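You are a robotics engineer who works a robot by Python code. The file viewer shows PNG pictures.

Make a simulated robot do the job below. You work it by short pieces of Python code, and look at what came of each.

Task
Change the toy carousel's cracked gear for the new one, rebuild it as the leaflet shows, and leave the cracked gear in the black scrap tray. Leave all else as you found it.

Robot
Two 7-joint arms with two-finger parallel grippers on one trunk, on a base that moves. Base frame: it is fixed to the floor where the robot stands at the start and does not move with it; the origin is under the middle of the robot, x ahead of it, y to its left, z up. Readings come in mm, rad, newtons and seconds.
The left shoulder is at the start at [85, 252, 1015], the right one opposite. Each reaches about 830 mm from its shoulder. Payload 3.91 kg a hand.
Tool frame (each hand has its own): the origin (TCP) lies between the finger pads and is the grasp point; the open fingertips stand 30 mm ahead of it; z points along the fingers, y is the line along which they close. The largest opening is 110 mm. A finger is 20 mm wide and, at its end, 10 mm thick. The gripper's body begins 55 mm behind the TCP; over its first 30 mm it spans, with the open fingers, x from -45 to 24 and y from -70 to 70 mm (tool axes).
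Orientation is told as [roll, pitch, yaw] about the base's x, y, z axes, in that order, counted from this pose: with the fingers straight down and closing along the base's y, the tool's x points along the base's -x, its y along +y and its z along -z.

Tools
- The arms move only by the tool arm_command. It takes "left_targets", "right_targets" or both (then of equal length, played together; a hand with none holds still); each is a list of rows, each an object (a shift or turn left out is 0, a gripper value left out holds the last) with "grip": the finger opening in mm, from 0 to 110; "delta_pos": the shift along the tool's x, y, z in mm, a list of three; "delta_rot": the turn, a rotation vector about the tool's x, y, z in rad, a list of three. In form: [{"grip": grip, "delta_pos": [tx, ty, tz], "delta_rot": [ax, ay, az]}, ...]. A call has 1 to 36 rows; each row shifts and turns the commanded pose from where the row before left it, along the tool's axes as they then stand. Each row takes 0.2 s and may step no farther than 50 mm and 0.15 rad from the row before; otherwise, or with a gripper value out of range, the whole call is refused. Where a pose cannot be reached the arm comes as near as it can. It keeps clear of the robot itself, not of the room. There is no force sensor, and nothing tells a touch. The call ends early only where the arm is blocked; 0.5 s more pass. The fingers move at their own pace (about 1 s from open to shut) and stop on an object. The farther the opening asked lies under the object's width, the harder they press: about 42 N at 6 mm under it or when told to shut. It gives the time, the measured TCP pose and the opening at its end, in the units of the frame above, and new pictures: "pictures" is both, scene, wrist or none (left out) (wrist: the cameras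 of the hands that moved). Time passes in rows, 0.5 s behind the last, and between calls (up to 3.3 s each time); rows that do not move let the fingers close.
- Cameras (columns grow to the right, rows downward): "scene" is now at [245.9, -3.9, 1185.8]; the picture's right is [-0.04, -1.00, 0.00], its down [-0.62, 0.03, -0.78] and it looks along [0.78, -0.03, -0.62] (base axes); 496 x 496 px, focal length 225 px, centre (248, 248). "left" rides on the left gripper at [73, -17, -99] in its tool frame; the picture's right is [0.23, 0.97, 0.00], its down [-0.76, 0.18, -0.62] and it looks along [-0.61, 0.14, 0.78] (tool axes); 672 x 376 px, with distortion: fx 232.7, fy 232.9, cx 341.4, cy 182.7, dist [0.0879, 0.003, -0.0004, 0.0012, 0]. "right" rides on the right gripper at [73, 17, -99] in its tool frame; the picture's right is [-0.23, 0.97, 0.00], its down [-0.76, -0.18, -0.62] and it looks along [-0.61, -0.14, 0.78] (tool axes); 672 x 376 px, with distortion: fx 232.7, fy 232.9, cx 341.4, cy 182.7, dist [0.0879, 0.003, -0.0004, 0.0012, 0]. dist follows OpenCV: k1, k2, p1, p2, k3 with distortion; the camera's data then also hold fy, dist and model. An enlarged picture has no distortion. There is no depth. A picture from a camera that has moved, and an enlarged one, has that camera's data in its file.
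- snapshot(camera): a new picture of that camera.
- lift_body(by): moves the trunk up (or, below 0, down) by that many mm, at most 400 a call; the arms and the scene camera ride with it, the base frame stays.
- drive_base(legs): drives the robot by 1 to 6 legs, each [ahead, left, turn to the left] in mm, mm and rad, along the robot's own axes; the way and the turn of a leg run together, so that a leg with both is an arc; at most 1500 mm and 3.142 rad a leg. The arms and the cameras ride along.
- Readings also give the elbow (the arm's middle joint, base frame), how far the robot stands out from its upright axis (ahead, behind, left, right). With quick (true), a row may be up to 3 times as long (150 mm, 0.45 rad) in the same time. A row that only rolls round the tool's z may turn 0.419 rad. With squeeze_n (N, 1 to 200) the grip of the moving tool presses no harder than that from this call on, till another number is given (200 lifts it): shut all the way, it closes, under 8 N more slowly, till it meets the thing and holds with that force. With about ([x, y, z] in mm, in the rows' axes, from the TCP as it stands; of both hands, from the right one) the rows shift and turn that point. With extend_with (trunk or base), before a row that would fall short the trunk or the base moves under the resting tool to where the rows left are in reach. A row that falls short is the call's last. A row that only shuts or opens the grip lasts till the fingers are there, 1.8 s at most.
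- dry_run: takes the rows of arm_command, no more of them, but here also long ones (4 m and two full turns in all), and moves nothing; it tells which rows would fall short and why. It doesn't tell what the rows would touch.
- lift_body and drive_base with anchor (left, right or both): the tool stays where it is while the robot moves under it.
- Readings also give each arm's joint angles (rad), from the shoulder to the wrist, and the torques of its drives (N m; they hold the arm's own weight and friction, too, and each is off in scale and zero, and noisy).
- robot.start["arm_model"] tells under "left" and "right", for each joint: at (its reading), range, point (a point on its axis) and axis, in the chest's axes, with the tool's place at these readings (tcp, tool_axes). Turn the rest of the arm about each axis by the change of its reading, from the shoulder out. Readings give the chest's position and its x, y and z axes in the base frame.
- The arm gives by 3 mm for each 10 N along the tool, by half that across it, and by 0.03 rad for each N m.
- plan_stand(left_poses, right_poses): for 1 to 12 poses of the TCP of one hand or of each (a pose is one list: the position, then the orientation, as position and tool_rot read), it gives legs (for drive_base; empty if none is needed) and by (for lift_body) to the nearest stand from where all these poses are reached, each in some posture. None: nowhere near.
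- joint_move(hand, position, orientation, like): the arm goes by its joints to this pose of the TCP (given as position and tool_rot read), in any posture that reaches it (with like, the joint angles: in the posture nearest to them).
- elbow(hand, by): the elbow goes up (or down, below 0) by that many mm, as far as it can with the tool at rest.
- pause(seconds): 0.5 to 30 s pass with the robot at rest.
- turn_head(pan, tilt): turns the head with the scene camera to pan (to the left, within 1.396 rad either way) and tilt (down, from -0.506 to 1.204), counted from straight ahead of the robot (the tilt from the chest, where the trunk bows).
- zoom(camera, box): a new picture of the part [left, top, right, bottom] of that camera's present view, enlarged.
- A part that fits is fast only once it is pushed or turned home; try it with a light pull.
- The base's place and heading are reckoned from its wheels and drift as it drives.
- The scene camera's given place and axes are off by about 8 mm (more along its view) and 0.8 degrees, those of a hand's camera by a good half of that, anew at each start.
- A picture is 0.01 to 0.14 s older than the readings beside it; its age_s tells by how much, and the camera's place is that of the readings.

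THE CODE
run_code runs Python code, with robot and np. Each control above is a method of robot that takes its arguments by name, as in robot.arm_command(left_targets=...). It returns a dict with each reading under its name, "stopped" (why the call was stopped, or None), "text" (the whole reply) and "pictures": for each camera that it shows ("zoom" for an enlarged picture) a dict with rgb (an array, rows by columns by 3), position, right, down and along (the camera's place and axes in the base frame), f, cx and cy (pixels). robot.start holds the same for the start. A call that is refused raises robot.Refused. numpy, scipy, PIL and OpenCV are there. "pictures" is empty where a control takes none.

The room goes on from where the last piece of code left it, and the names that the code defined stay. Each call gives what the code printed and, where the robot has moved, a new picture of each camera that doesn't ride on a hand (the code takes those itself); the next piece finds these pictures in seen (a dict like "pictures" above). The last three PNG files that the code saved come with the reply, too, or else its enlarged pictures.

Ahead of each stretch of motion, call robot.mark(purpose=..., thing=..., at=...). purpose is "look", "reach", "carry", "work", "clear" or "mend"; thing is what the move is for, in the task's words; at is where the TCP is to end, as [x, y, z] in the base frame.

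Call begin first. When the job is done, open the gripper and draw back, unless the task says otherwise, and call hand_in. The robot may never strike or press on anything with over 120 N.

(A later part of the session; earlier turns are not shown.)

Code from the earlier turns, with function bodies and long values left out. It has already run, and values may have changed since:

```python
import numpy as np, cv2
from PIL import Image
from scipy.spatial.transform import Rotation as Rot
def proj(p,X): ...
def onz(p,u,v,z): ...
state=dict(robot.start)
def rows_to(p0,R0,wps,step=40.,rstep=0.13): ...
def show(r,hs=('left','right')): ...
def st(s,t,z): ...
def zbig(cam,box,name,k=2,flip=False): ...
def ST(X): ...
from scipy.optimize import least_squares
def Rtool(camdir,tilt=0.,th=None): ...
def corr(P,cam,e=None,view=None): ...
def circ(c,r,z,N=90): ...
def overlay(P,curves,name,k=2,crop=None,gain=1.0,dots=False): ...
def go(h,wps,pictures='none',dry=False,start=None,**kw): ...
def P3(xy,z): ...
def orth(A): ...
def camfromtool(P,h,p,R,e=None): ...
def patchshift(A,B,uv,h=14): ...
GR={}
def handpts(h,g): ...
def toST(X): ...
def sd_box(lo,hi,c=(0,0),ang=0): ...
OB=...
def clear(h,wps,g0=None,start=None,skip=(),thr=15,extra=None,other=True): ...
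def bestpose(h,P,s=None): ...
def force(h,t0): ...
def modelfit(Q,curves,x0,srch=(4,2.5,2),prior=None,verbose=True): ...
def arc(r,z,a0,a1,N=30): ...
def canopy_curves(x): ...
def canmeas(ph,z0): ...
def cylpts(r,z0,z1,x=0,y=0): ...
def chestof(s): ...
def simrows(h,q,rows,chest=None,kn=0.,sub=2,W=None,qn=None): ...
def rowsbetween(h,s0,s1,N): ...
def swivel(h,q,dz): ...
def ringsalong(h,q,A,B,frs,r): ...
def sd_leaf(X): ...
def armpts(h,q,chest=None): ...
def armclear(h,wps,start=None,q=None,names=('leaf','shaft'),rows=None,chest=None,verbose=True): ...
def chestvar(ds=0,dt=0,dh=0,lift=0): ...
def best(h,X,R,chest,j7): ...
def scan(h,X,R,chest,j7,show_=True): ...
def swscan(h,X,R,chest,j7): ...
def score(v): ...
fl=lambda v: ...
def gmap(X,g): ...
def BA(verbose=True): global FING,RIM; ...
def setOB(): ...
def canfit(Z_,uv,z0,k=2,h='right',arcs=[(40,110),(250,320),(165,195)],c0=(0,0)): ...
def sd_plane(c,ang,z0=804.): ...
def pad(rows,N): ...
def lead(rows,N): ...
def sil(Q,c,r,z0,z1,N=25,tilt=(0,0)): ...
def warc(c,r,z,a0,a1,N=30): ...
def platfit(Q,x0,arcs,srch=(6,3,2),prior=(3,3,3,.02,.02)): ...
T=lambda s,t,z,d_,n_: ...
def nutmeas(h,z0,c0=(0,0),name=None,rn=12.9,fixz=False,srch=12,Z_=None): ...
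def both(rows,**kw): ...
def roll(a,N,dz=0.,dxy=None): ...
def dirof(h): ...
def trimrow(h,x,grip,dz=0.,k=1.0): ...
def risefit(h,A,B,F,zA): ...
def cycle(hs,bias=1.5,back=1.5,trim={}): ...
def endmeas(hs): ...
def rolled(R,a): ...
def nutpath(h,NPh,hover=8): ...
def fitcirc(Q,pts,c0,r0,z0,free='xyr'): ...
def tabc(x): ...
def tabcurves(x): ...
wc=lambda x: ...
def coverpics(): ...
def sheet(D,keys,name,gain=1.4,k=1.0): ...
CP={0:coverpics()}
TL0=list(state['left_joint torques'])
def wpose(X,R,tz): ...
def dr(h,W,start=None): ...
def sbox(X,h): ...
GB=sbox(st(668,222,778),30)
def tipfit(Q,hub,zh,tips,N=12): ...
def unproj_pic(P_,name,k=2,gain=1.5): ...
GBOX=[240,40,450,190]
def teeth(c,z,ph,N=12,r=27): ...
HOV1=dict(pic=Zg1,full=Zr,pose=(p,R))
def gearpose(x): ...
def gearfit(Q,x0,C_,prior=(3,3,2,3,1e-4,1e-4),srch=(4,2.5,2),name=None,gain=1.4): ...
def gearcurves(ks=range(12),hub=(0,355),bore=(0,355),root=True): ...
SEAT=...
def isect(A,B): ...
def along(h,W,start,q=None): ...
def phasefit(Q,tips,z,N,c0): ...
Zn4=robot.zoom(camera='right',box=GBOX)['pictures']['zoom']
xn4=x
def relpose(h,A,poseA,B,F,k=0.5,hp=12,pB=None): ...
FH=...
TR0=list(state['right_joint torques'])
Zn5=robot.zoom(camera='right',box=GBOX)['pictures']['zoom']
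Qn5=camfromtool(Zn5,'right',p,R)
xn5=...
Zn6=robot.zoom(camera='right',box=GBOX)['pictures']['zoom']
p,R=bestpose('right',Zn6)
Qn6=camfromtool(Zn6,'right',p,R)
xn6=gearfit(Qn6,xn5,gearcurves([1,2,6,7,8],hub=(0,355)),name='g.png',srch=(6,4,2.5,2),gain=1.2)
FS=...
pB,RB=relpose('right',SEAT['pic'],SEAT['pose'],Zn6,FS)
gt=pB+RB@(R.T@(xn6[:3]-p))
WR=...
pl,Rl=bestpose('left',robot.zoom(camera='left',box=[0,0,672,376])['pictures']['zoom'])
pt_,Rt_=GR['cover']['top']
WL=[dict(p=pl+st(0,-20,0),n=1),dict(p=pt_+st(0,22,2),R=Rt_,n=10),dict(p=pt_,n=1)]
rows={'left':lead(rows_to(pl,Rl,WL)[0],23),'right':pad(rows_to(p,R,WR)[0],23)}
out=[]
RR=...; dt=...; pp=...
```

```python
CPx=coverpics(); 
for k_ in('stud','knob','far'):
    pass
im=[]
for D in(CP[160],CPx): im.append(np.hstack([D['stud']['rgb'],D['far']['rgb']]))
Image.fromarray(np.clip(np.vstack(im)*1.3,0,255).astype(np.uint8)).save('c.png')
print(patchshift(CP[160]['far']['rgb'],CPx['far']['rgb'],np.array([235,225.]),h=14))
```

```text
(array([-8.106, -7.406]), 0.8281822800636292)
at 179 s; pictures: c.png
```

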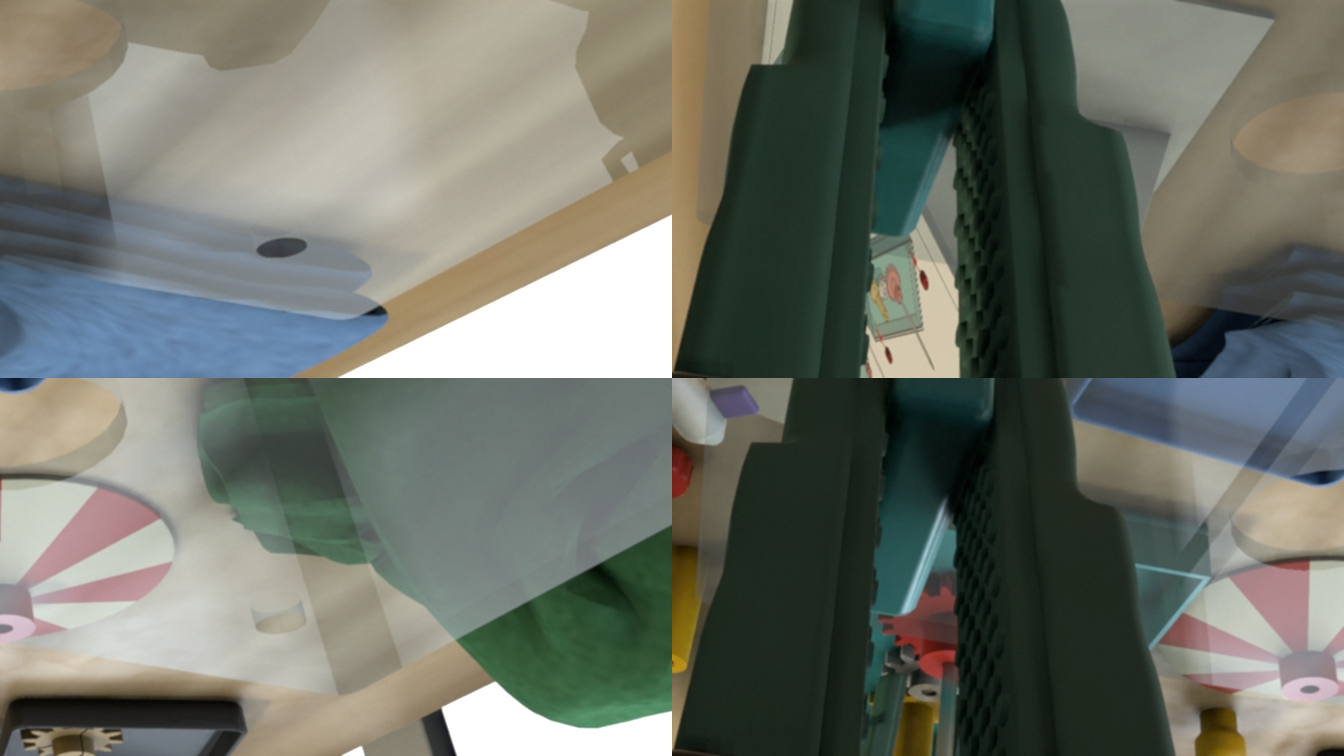

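```python
robot.mark(purpose='carry',thing='cover',at=fl(GR['cover']['pose'][0]))
r=both(rows); show(r)
D=coverpics(); pl,Rl=D['pose']; print(ST(pl),(pl-pt_).round(1),Rot.from_matrix(Rl@Rt_.T).as_rotvec().round(4))
im=[]
for D_ in(CP[160],D): im.append(np.hstack([D_['full']['rgb'],D_['hub']['rgb']]))
Image.fromarray(np.clip(np.vstack(im)*1.3,0,255).astype(np.uint8)).save('c.png')
ZG2=zbig('scene',GB,'a.png',k=2); CP['top2']=D
```

```text
left [629.9  -0.3 983.5] [-0.005 -0.31  -1.908] grip 11.6 q [ 2.05 -0.26 -1.37  1.33  1.48 -1.45  0.08] elb [ 744.  342. 1110.]
right [ 864.1 -144.2  893.8] [-0.007  0.001 -2.429] grip 33.3 q [ 2.1   0.38 -1.77  0.76 -1.41  1.46 -0.75] elb [ 562. -102. 1112.]
[598.7 197.6 983.3] [-1.6 -1.5 -0.2] [-0.    -0.003  0.002]
at 184 s; pictures: scene, c.png, a.png
```

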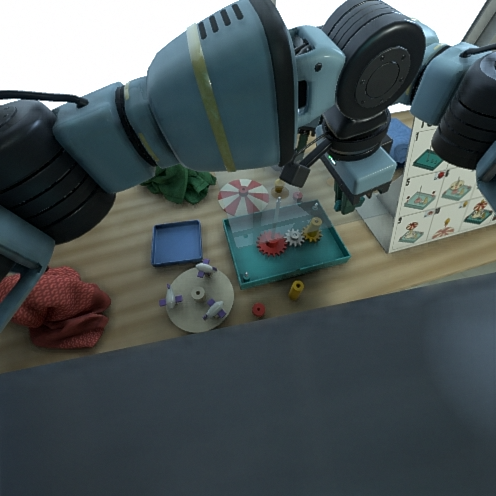

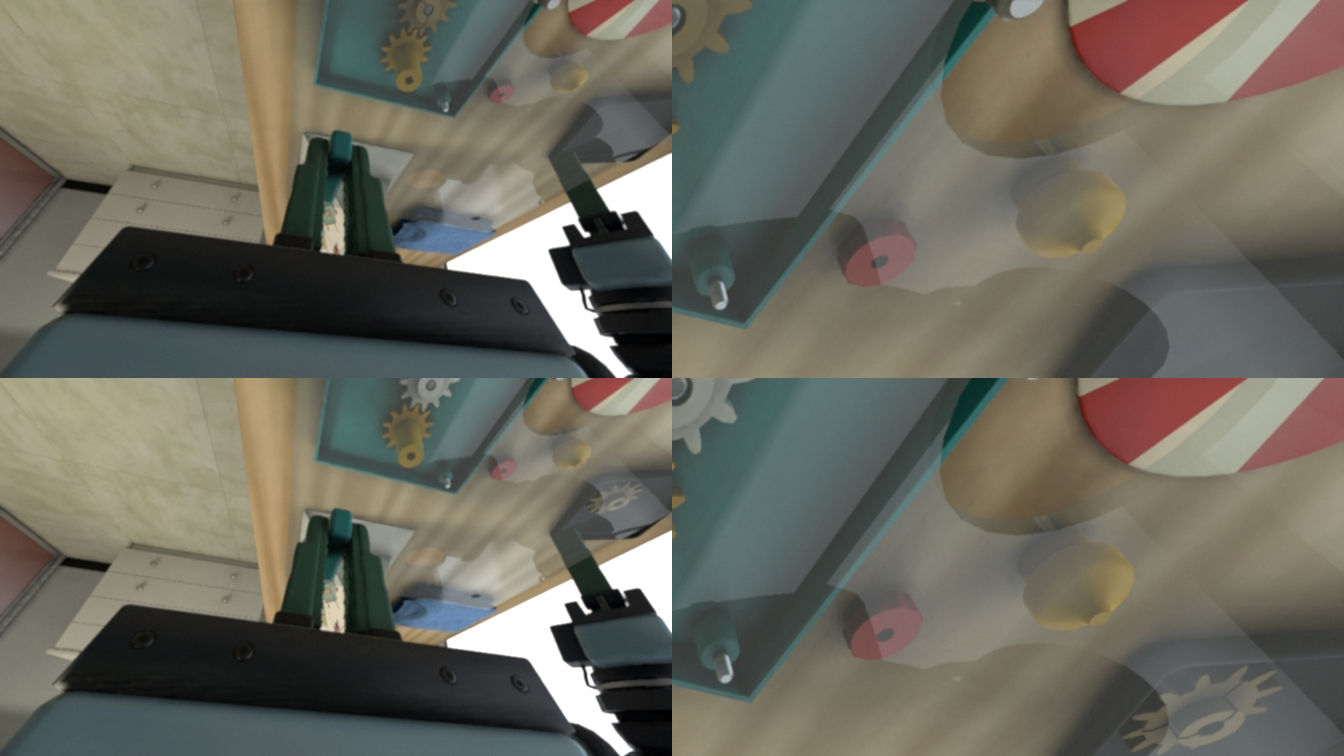

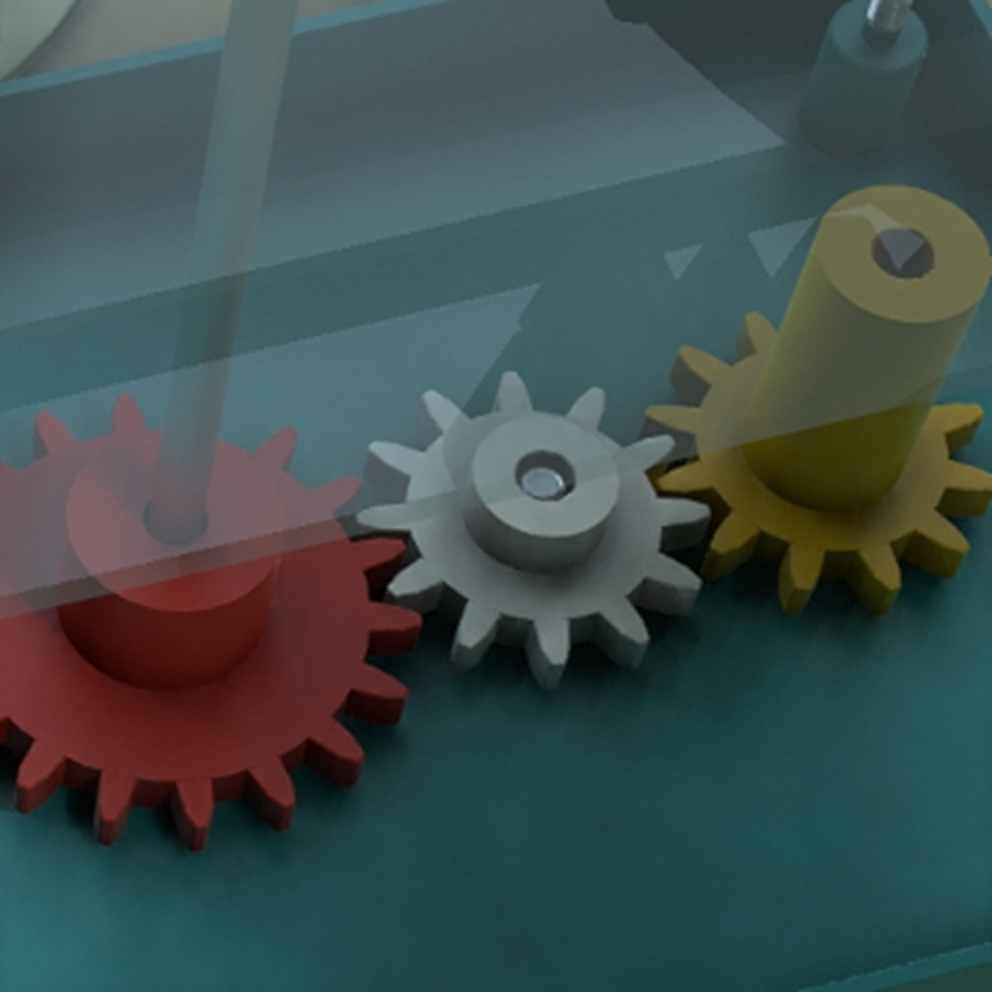

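```python
p0c,R0c=GR['cover']['pose']; tgt=st(601,195.6,826.4+42); R0m=orth(R0c+CP[19]['pose'][1])
robot.mark(purpose='carry',thing='cover',at=fl(st(601,195.6,826.4)))
go('left',[dict(p=pl-[0,0,18],n=1),dict(p=tgt+[0,0,12],R=R0m,n=3),dict(p=tgt,n=1)],start=(pl,Rl))
D=coverpics(); CP[42]=D; pl,Rl=D['pose']; print(ST(pl))
D['sl']=zbig('scene',[230,252,262,284],'a.png',k=2)
D['knob2']=zbig('left',[385,130,505,230],'b.png',k=2)
D['rr']=zbig('right',[150,140,290,250],'c.png',k=2)
```

```text
5 rows; t 185.2 err [1.8 0.4 0.7] rot [-0.003  0.002  0.001]
left [633.8  -2.6 869.1] [-0.004 -0.314 -1.91 ] grip 11.6 q [ 1.87 -0.25 -1.53  1.31  1.34 -1.29  0.05] elb [ 743.  346. 1044.]
   elbow st [ 596.3  562.2 1044.2] leaf 565 chest [389.1, 350.7, 1119.6]
[602.4 196.6 868.7]
at 185 s; pictures: scene, a.png, b.png, c.png
```

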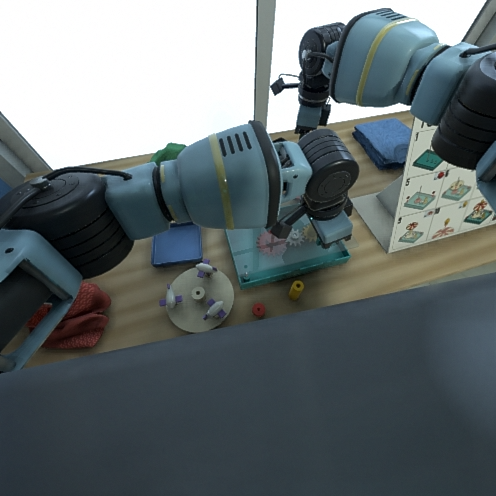

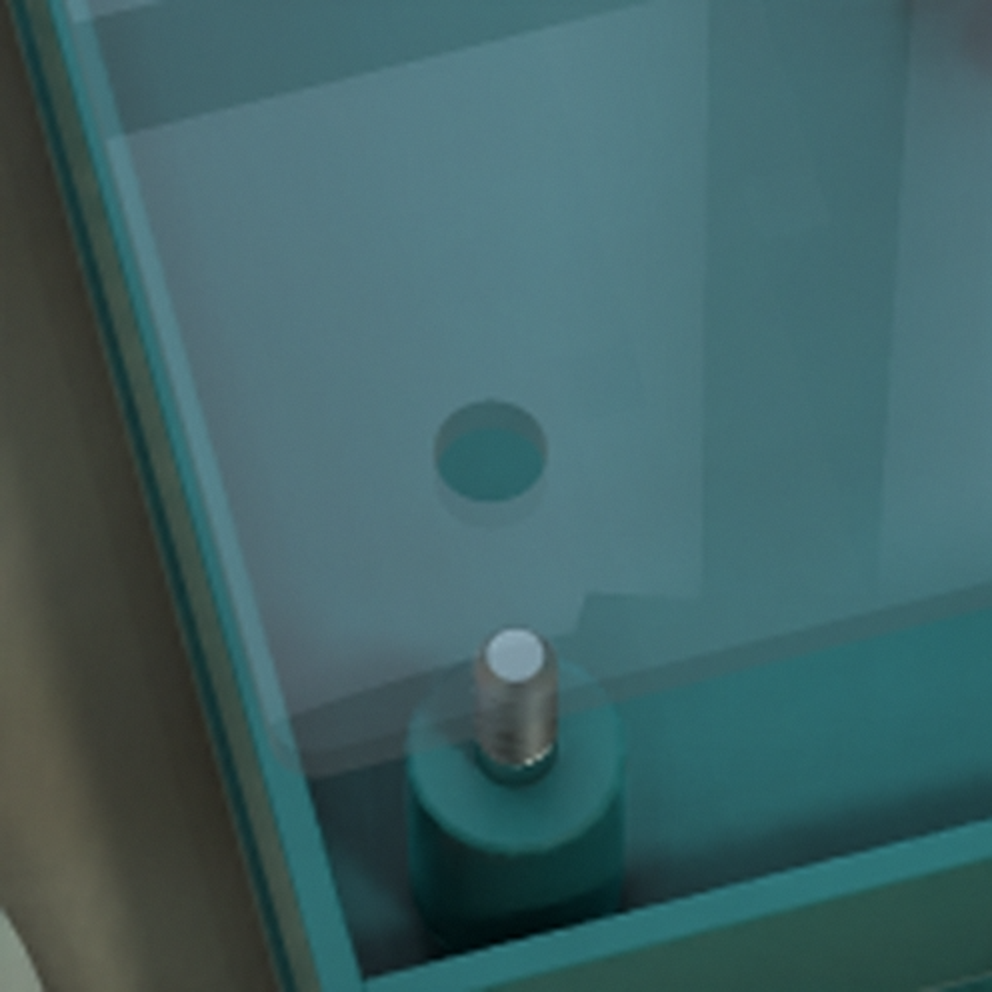

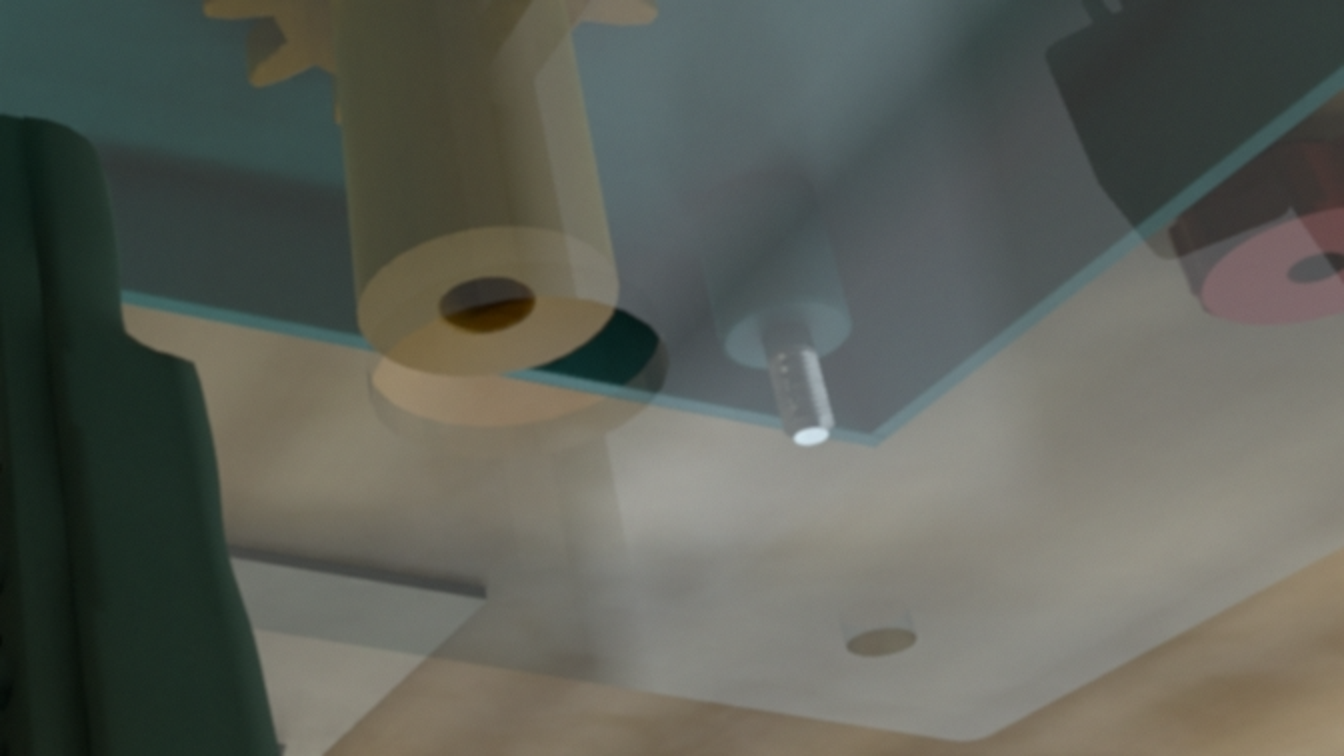

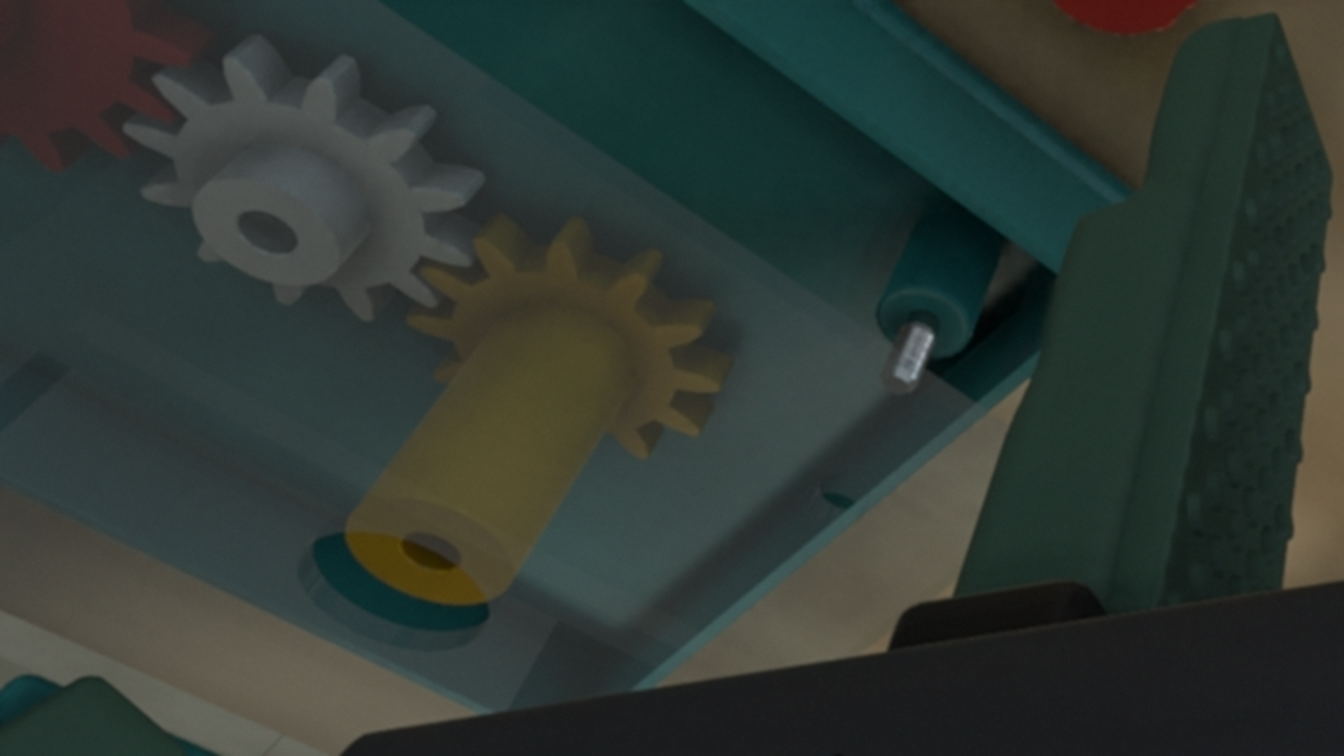

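```python
Ql=camfromtool(D['knob2'],'left',pl,Rl); pr_,Rr_=bestpose('right',D['rr']); Qr=camfromtool(D['rr'],'right',pr_,Rr_); Qs=corr(D['sl'],'scene')
def cfit(Q,uv,z,r,a=(0,355),fr=0.3,srch=(5,3,2),N=60):
    c=onz(Q,uv[0]/2,uv[1]/2,z); x=modelfit(Q,lambda x:[arc(x[2],z,a[0],a[1],N)+[x[0],x[1],0]],[c[0],c[1],r],srch=srch,prior=[3,3,fr],verbose=False); return np.array([x[0],x[1],z]),x[2]
zl=791.6+42.3
M={}
M['l_knob']=cfit(Ql,(488,301),824.6,12.5); M['l_khole']=cfit(Ql,(518,376),zl,13.9)
M['l_stud']=cfit(Ql,(811,436),804.3,2,srch=(3,2)); M['l_shole']=cfit(Ql,(881,641),zl,3.75,srch=(3,2))
M['r_knob']=cfit(Qr,(431,551),824.6,12.5); M['r_khole']=cfit(Qr,(395,590),zl,13.9)
M['r_stud']=(onz(Qr,903/2,381/2,804.3),2); M['r_shole']=(onz(Qr,832/2,505/2,zl),3.75)
M['s_stud']=cfit(Qs,(515,655),804.3,2,srch=(3,2)); M['s_shole']=cfit(Qs,(491,450),zl,3.75,srch=(3,2))
for k,v in M.items(): print(k,ST(v[0]*100)/100,round(v[1],2))
for nm,Q in(('l',Ql),('r',Qr),('s',Qs)): overlay(Q,[circ(v[0],v[1],v[0][2]) for k,v in M.items() if k[0]==nm],f'o{nm}.png',dots=True,gain=1.5)
def coversolve(pairs,z0):
    G=st(601,196,0)
    def f(x):
        out=[]
        for Q,pin,hole,w in pairs:
            X=P3(pin,z0+x[3])+st(x[0],x[1],0)+np.cross([0,0,x[2]],pin-G)+[0,0,x[4]*(ST(pin)[0]-601)+x[5]*(ST(pin)[1]-196)]
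            o=np.array(Q['position']); d=(hole-o)/np.linalg.norm(hole-o); out+=list(w*np.cross(X-o,d))
        return np.r_[out,x[3]/1.5*0.25,x[4]/0.005*0.25,x[5]/0.005*0.25]
    s=least_squares(f,np.zeros(6),x_scale=[1,1,.01,1,.01,.01]); sd=np.sqrt(np.diag(np.linalg.inv(s.jac.T@s.jac)))*0.25
    print('ds,dt,yaw,dz,tilts',s.x.round(4),'+-',sd.round(4),'rms',np.sqrt(np.mean(s.fun**2)).round(2))
    for nm,c in(('knob',(666,169.3)),('studR',(730.6,132.3)),('studL',(592.6,364.7)),('hub',(668,277))): print(nm,(s.x[:2]+s.x[2]*np.array([-(c[1]-196),c[0]-601])).round(2),end=' ')
    print(); return s.x
xc=coversolve([(Ql,M['l_knob'][0],M['l_khole'][0],1),(Ql,M['l_stud'][0],M['l_shole'][0],1),(Qr,M['r_knob'][0],M['r_khole'][0],.7),(Qr,M['r_stud'][0],M['r_shole'][0],.3),(Qs,M['s_stud'][0],M['s_shole'][0],1)],zl)
```

```text
l_knob [666.277 169.465 824.6  ] 12.49
l_khole [668.078 169.948 833.9  ] 13.72
l_stud [731.651 131.971 804.3  ] 2.01
l_shole [733.043 133.194 833.9  ] 3.71
r_knob [664.682 168.98  824.6  ] 12.61
r_khole [665.196 169.969 833.9  ] 13.82
r_stud [731.984 131.287 804.3  ] 2
r_shole [732.119 133.776 833.9  ] 3.75
s_stud [592.839 364.974 804.3  ] 1.97
s_shole [594.295 366.228 833.9  ] 3.77
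ds,dt,yaw,dz,tilts [ 1.192  1.306  0.001  0.67  -0.003  0.001] +- [0.214 0.196 0.002 0.377 0.004 0.004] rms 0.13
knob [1.22 1.36] studR [1.25 1.42] studL [1.04 1.3 ] hub [1.12 1.36]
at 185 s; pictures: ol.png, or.png, os.png
```

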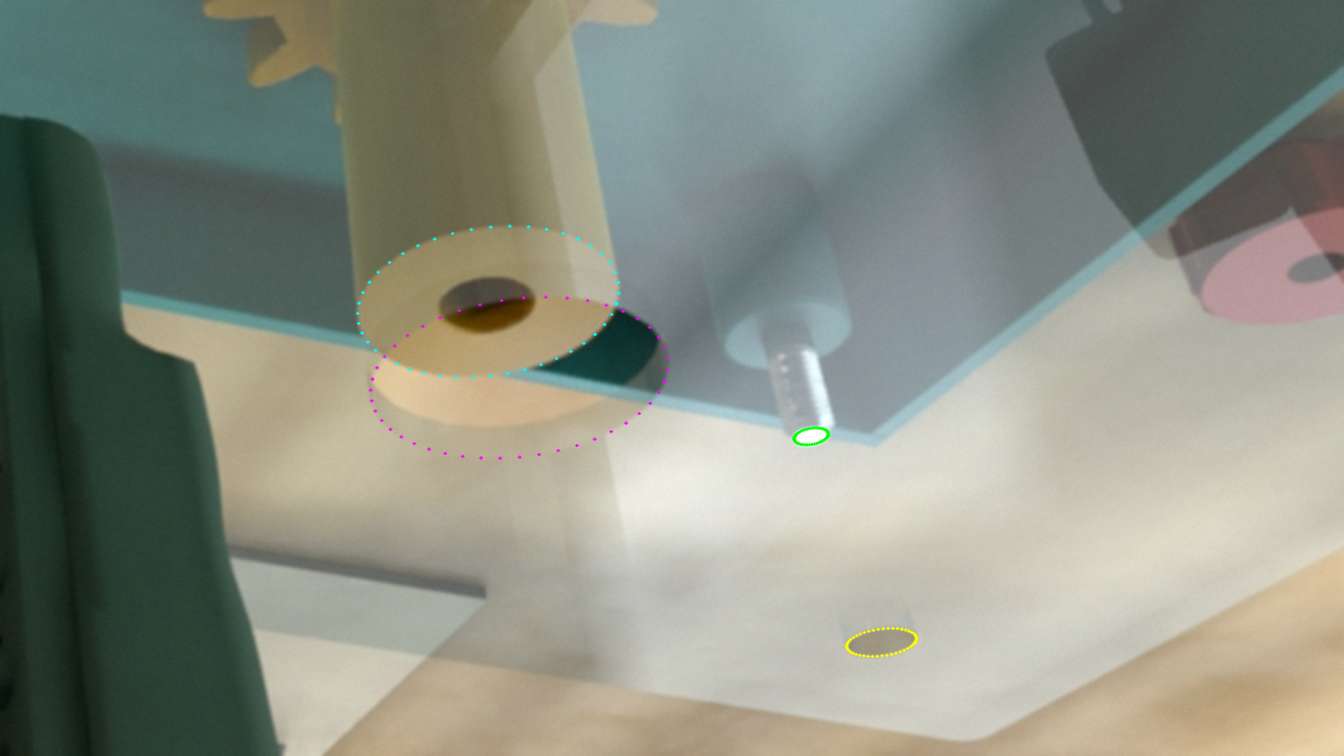

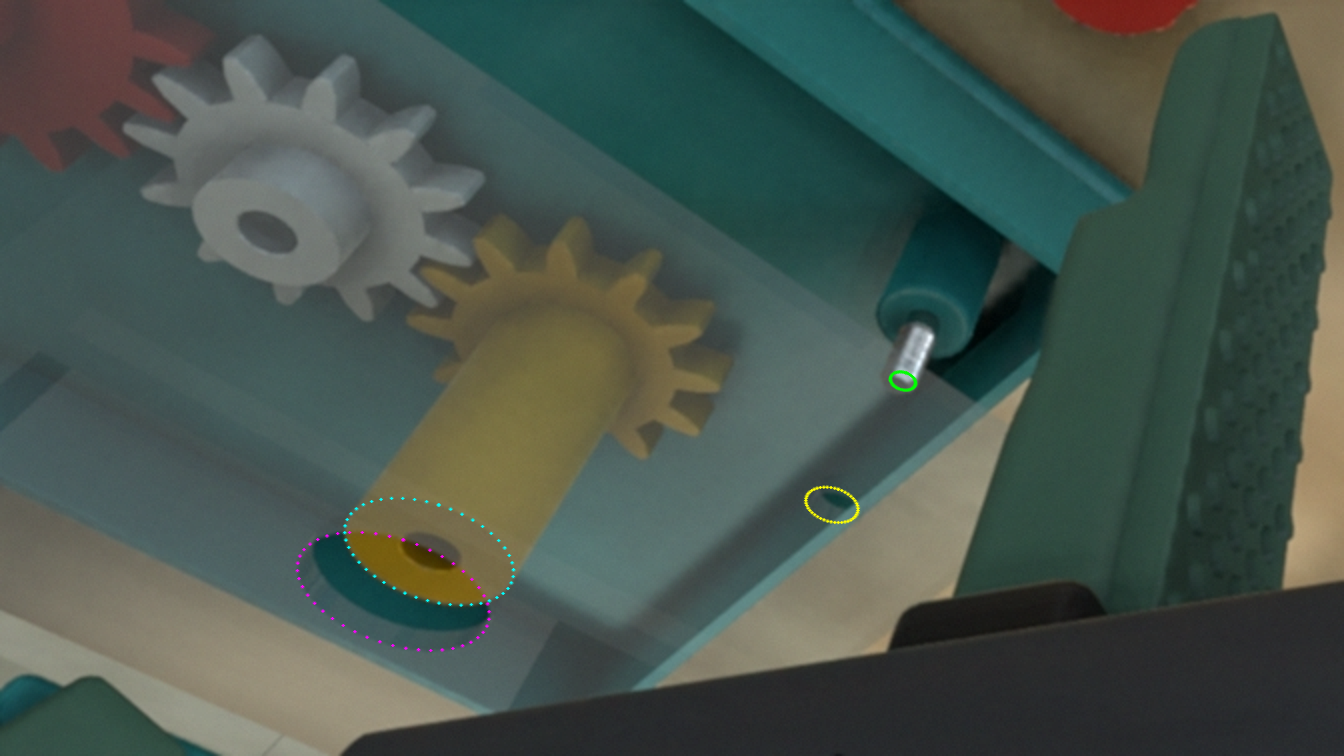

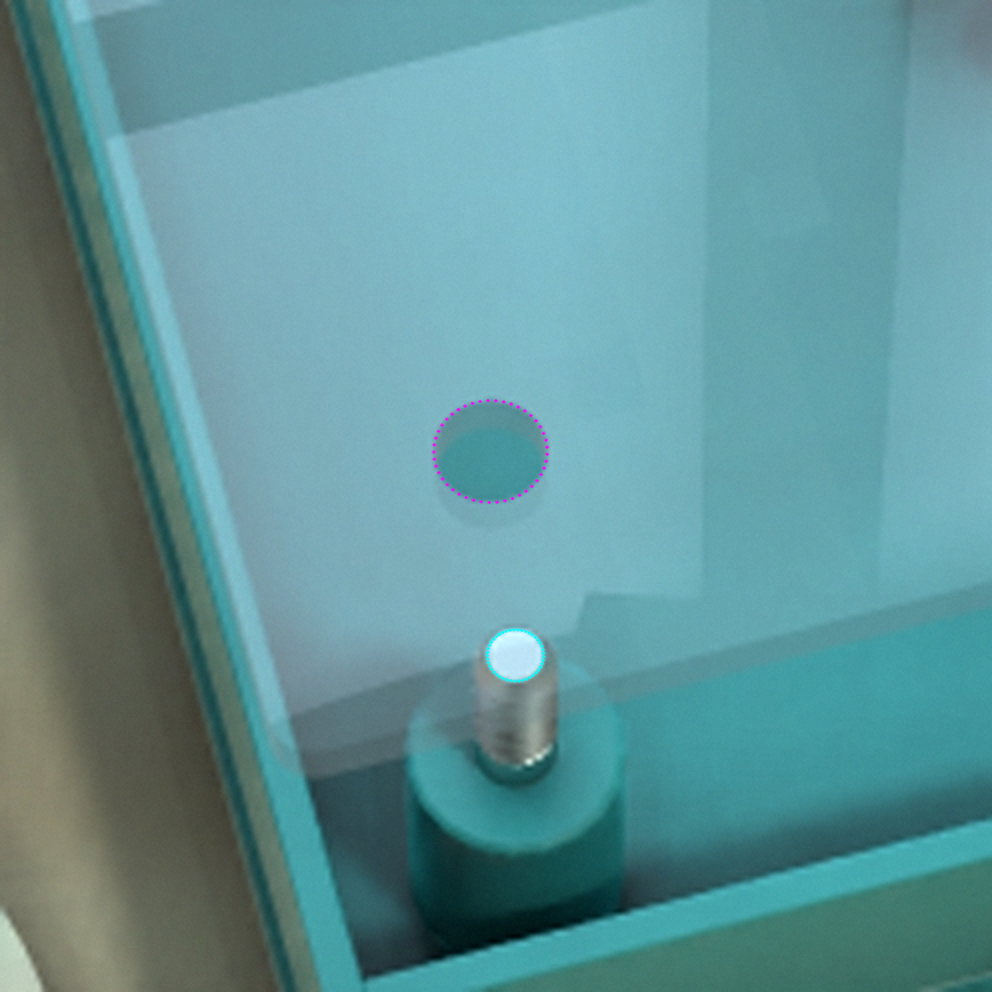

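```python
def covermeas(lift,off=(0,0),knob=True,names=True):
    D={}; D['knob2']=robot.zoom(camera='left',box=[385,130,505,230])['pictures']['zoom']; D['sl']=robot.zoom(camera='scene',box=[230,254,262,286])['pictures']['zoom']; D['rr']=robot.zoom(camera='right',box=[150,140,290,250])['pictures']['zoom']
    pl,Rl=bestpose('left',D['knob2']); Ql=camfromtool(D['knob2'],'left',pl,Rl); Qr=camfromtool(D['rr'],'right',*bestpose('right',D['rr'])); Qs=corr(D['sl'],'scene'); zl=791.6+lift
    N={}; QQ={'l':Ql,'r':Qr,'s':Qs}
    def ref(Q,X,r,a=(0,355),rng=2.0):
        best=None; im=cv2.GaussianBlur(Q['rgb'].astype(np.float32),(0,0),0.8); g=lambda U:cv2.remap(im,U[:,0:1].astype(np.float32)-.5,U[:,1:2].astype(np.float32)-.5,cv2.INTER_LINEAR)[:,0]
        for dx in np.arange(-rng,rng+.01,0.2):
            for dy in np.arange(-rng,rng+.01,0.2):
                c=X+[dx,dy,0]; s_=np.mean(np.minimum(np.linalg.norm(g(proj(Q,arc(r-.3,0,*a,40)+c))-g(proj(Q,arc(r+.3,0,*a,40)+c)),axis=1),25))
                if best is None or s_>best[0]: best=(s_,c)
        x=modelfit(Q,lambda x:[arc(x[2],X[2],*a,60)+[x[0],x[1],0]],[best[1][0],best[1][1],r],srch=(2.5,2),prior=[1,1,0.05],verbose=False); return np.array([x[0],x[1],X[2]]),x[2]
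    for k in('l_knob','l_stud','r_knob','s_stud'): N[k]=ref(QQ[k[0]],M[k][0],M[k][1])
    for k,pin in(('l_khole','l_knob'),('l_shole','l_stud'),('r_khole','r_knob'),('s_shole','s_stud')):
        N[k]=ref(QQ[k[0]],P3(N[pin][0],zl)+st(*off,0),M[k][1])
    for k,pin in(('l_khole','l_knob'),('l_shole','l_stud'),('r_khole','r_knob'),('s_shole','s_stud')): print(k,(ST((N[k][0]-N[pin][0])*100)/100)[:2].round(2),end=' ')
    print()
    ims=[]
    for nm,Q in QQ.items(): overlay(Q,[circ(v[0],v[1],v[0][2]) for k,v in N.items() if k[0]==nm],f'o{nm}.png',dots=True,gain=1.5)
    pairs=[(Ql,N['l_stud'][0],N['l_shole'][0],1),(Qs,N['s_stud'][0],N['s_shole'][0],1)]
    if knob: pairs+=[(Ql,N['l_knob'][0],N['l_khole'][0],1),(Qr,N['r_knob'][0],N['r_khole'][0],.7)]
    return coversolve(pairs,zl),(pl,Rl),D
robot.mark(purpose='carry',thing='cover',at=fl(st(601,195.6,826.4)))
go('left',[dict(p=pl+st(-1.15,-1.3,-4),n=1)],start=(pl,Rl))
xc,(pl,Rl),D=covermeas(39.0); print(ST(pl))
```

```text
1 rows; t 185.6 err [ 0.8 -0.2  1.4] rot [-0.001  0.001 -0.001]
left [632.9  -3.6 866.1] [-0.004 -0.314 -1.91 ] grip 11.6 q [ 1.86 -0.25 -1.54  1.31  1.33 -1.29  0.05] elb [ 740.  349. 1044.]
   elbow st [ 592.9  563.6 1044. ] leaf 567 chest [389.1, 350.5, 1119.6]
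l_khole [-0.02  0.1 ] l_shole [-0.68  0.97] r_khole [ 0.56 -0.05] s_shole [-0.13  0.18] 
ds,dt,yaw,dz,tilts [ 0.051  0.034  0.    -0.147 -0.002 -0.001] +- [0.221 0.202 0.002 0.383 0.004 0.004] rms 0.08
knob [0.06 0.05] studR [0.07 0.06] studL [0.01 0.03] hub [0.03 0.05] 
[602.  194.7 865.3]
at 186 s; pictures: scene, ol.png, or.png, os.png
```

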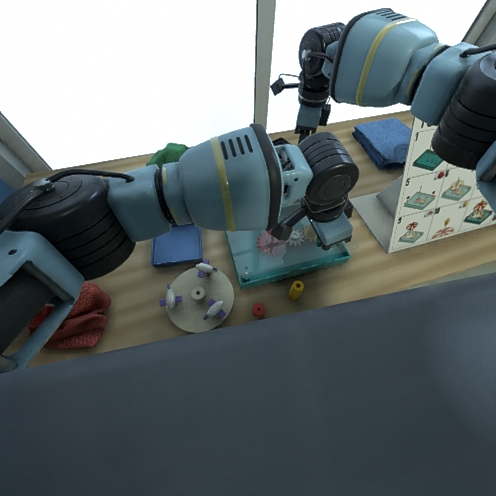

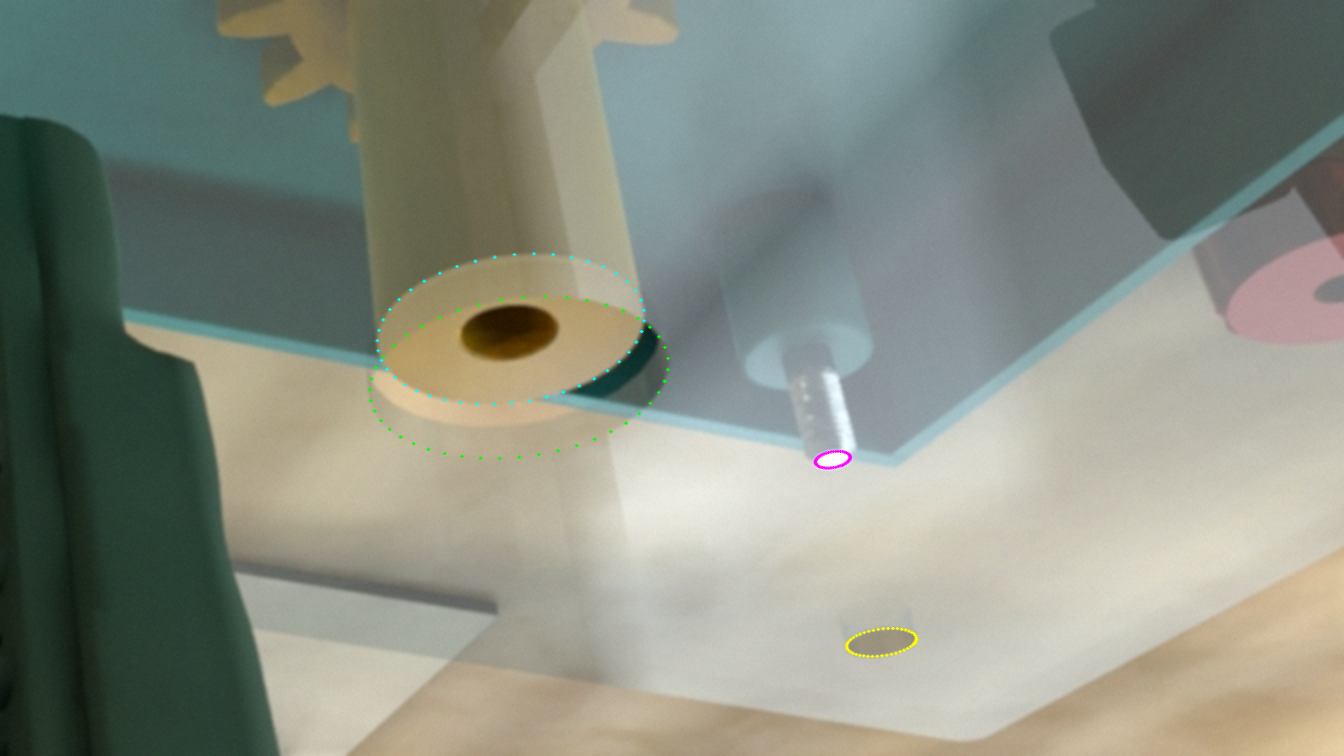

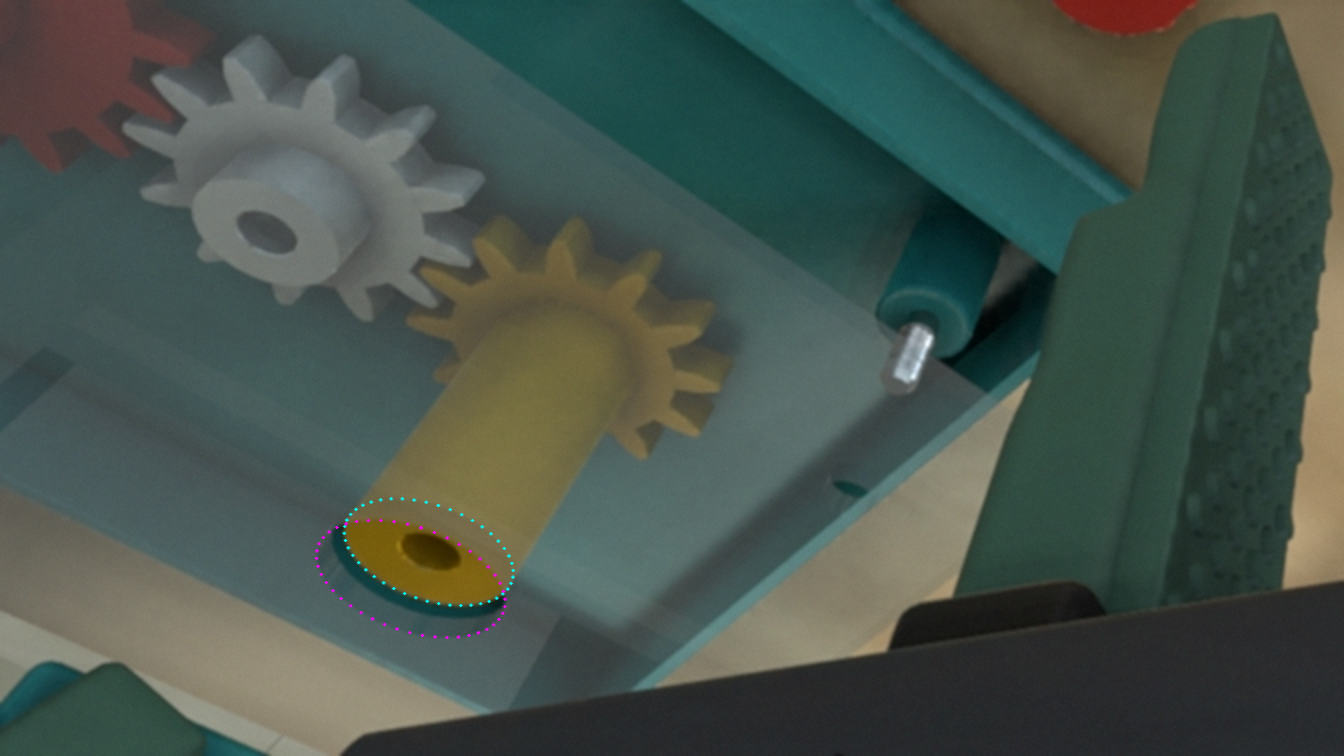

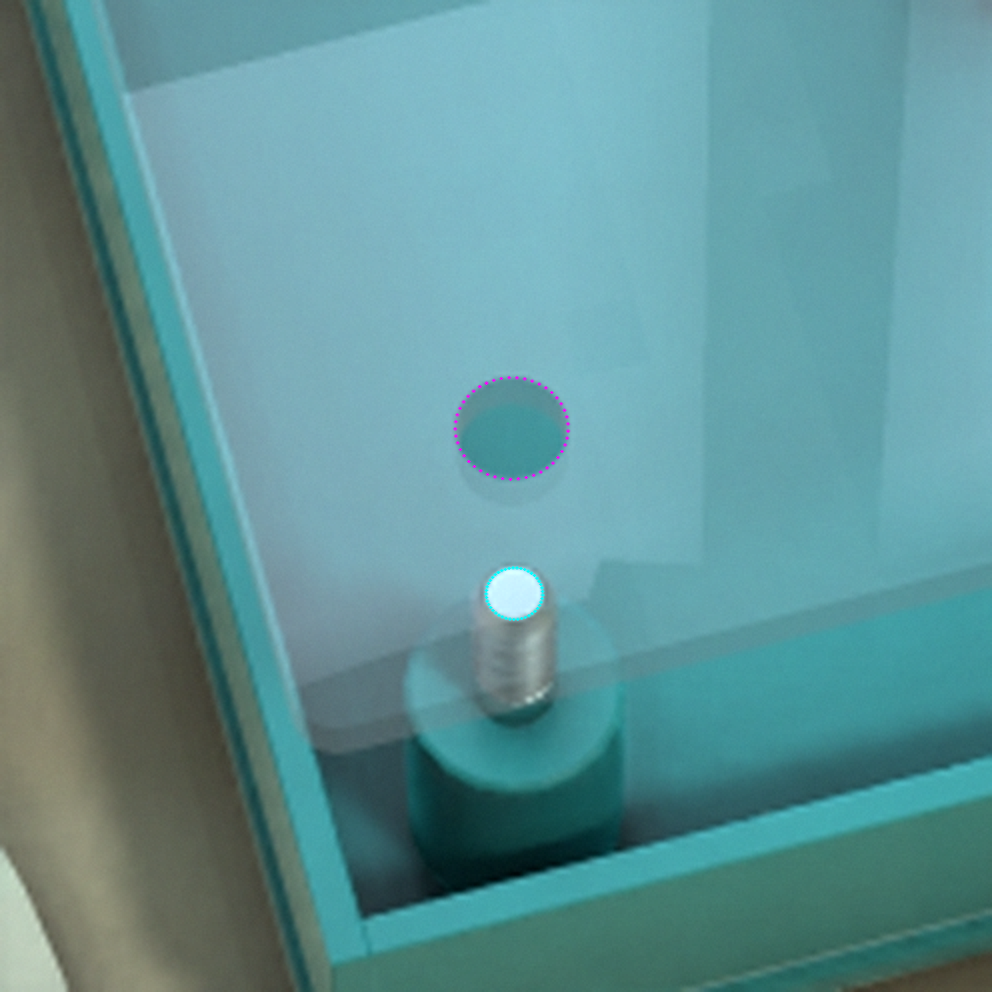

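```python
go('left',[dict(p=pl+[0,0,-7],n=2),dict(p=pl+[0,0,-21],n=2)],start=(pl,Rl))
def covermeas2(lift,off=(0,0)):
    D={}; D['knob2']=robot.zoom(camera='left',box=[385,130,505,230])['pictures']['zoom']; D['sl']=robot.zoom(camera='scene',box=[230,254,262,286])['pictures']['zoom']; D['rr']=robot.zoom(camera='right',box=[150,140,290,250])['pictures']['zoom']
    for k,nm in(('knob2','ol.png'),('rr','or.png'),('sl','os.png')): unproj_pic(D[k],nm)
    return D
xc,(pl,Rl),D=covermeas(18.0,knob=False); print(ST(pl),force('left',TL0))
```

```text
4 rows; t 187.1 err [ 1.2  1.1 -0.2] rot [-0.     0.    -0.001]
left [633.9  -3.  844.1] [-0.004 -0.314 -1.91 ] grip 11.6 q [ 1.84 -0.25 -1.57  1.29  1.32 -1.25  0.05] elb [ 738.  348. 1034.]
   elbow st [ 591.2  562.3 1033.5] leaf 565 chest [389.3, 348.7, 1117.7]
l_khole [0.91 0.46] l_shole [0.07 1.49] r_khole [1.15 0.68] s_shole [0.38 0.78] 
ds,dt,yaw,dz,tilts [ 0.589  0.762  0.001 -0.294 -0.001  0.   ] +- [0.487 0.323 0.002 0.842 0.004 0.005] rms 0.02
knob [0.61 0.8 ] studR [0.63 0.84] studL [0.48 0.76] hub [0.54 0.8 ] 
[601.7 196.4 843.5] [-0.7  0.3  1.9]
at 187 s; pictures: scene, ol.png, or.png, os.png
```

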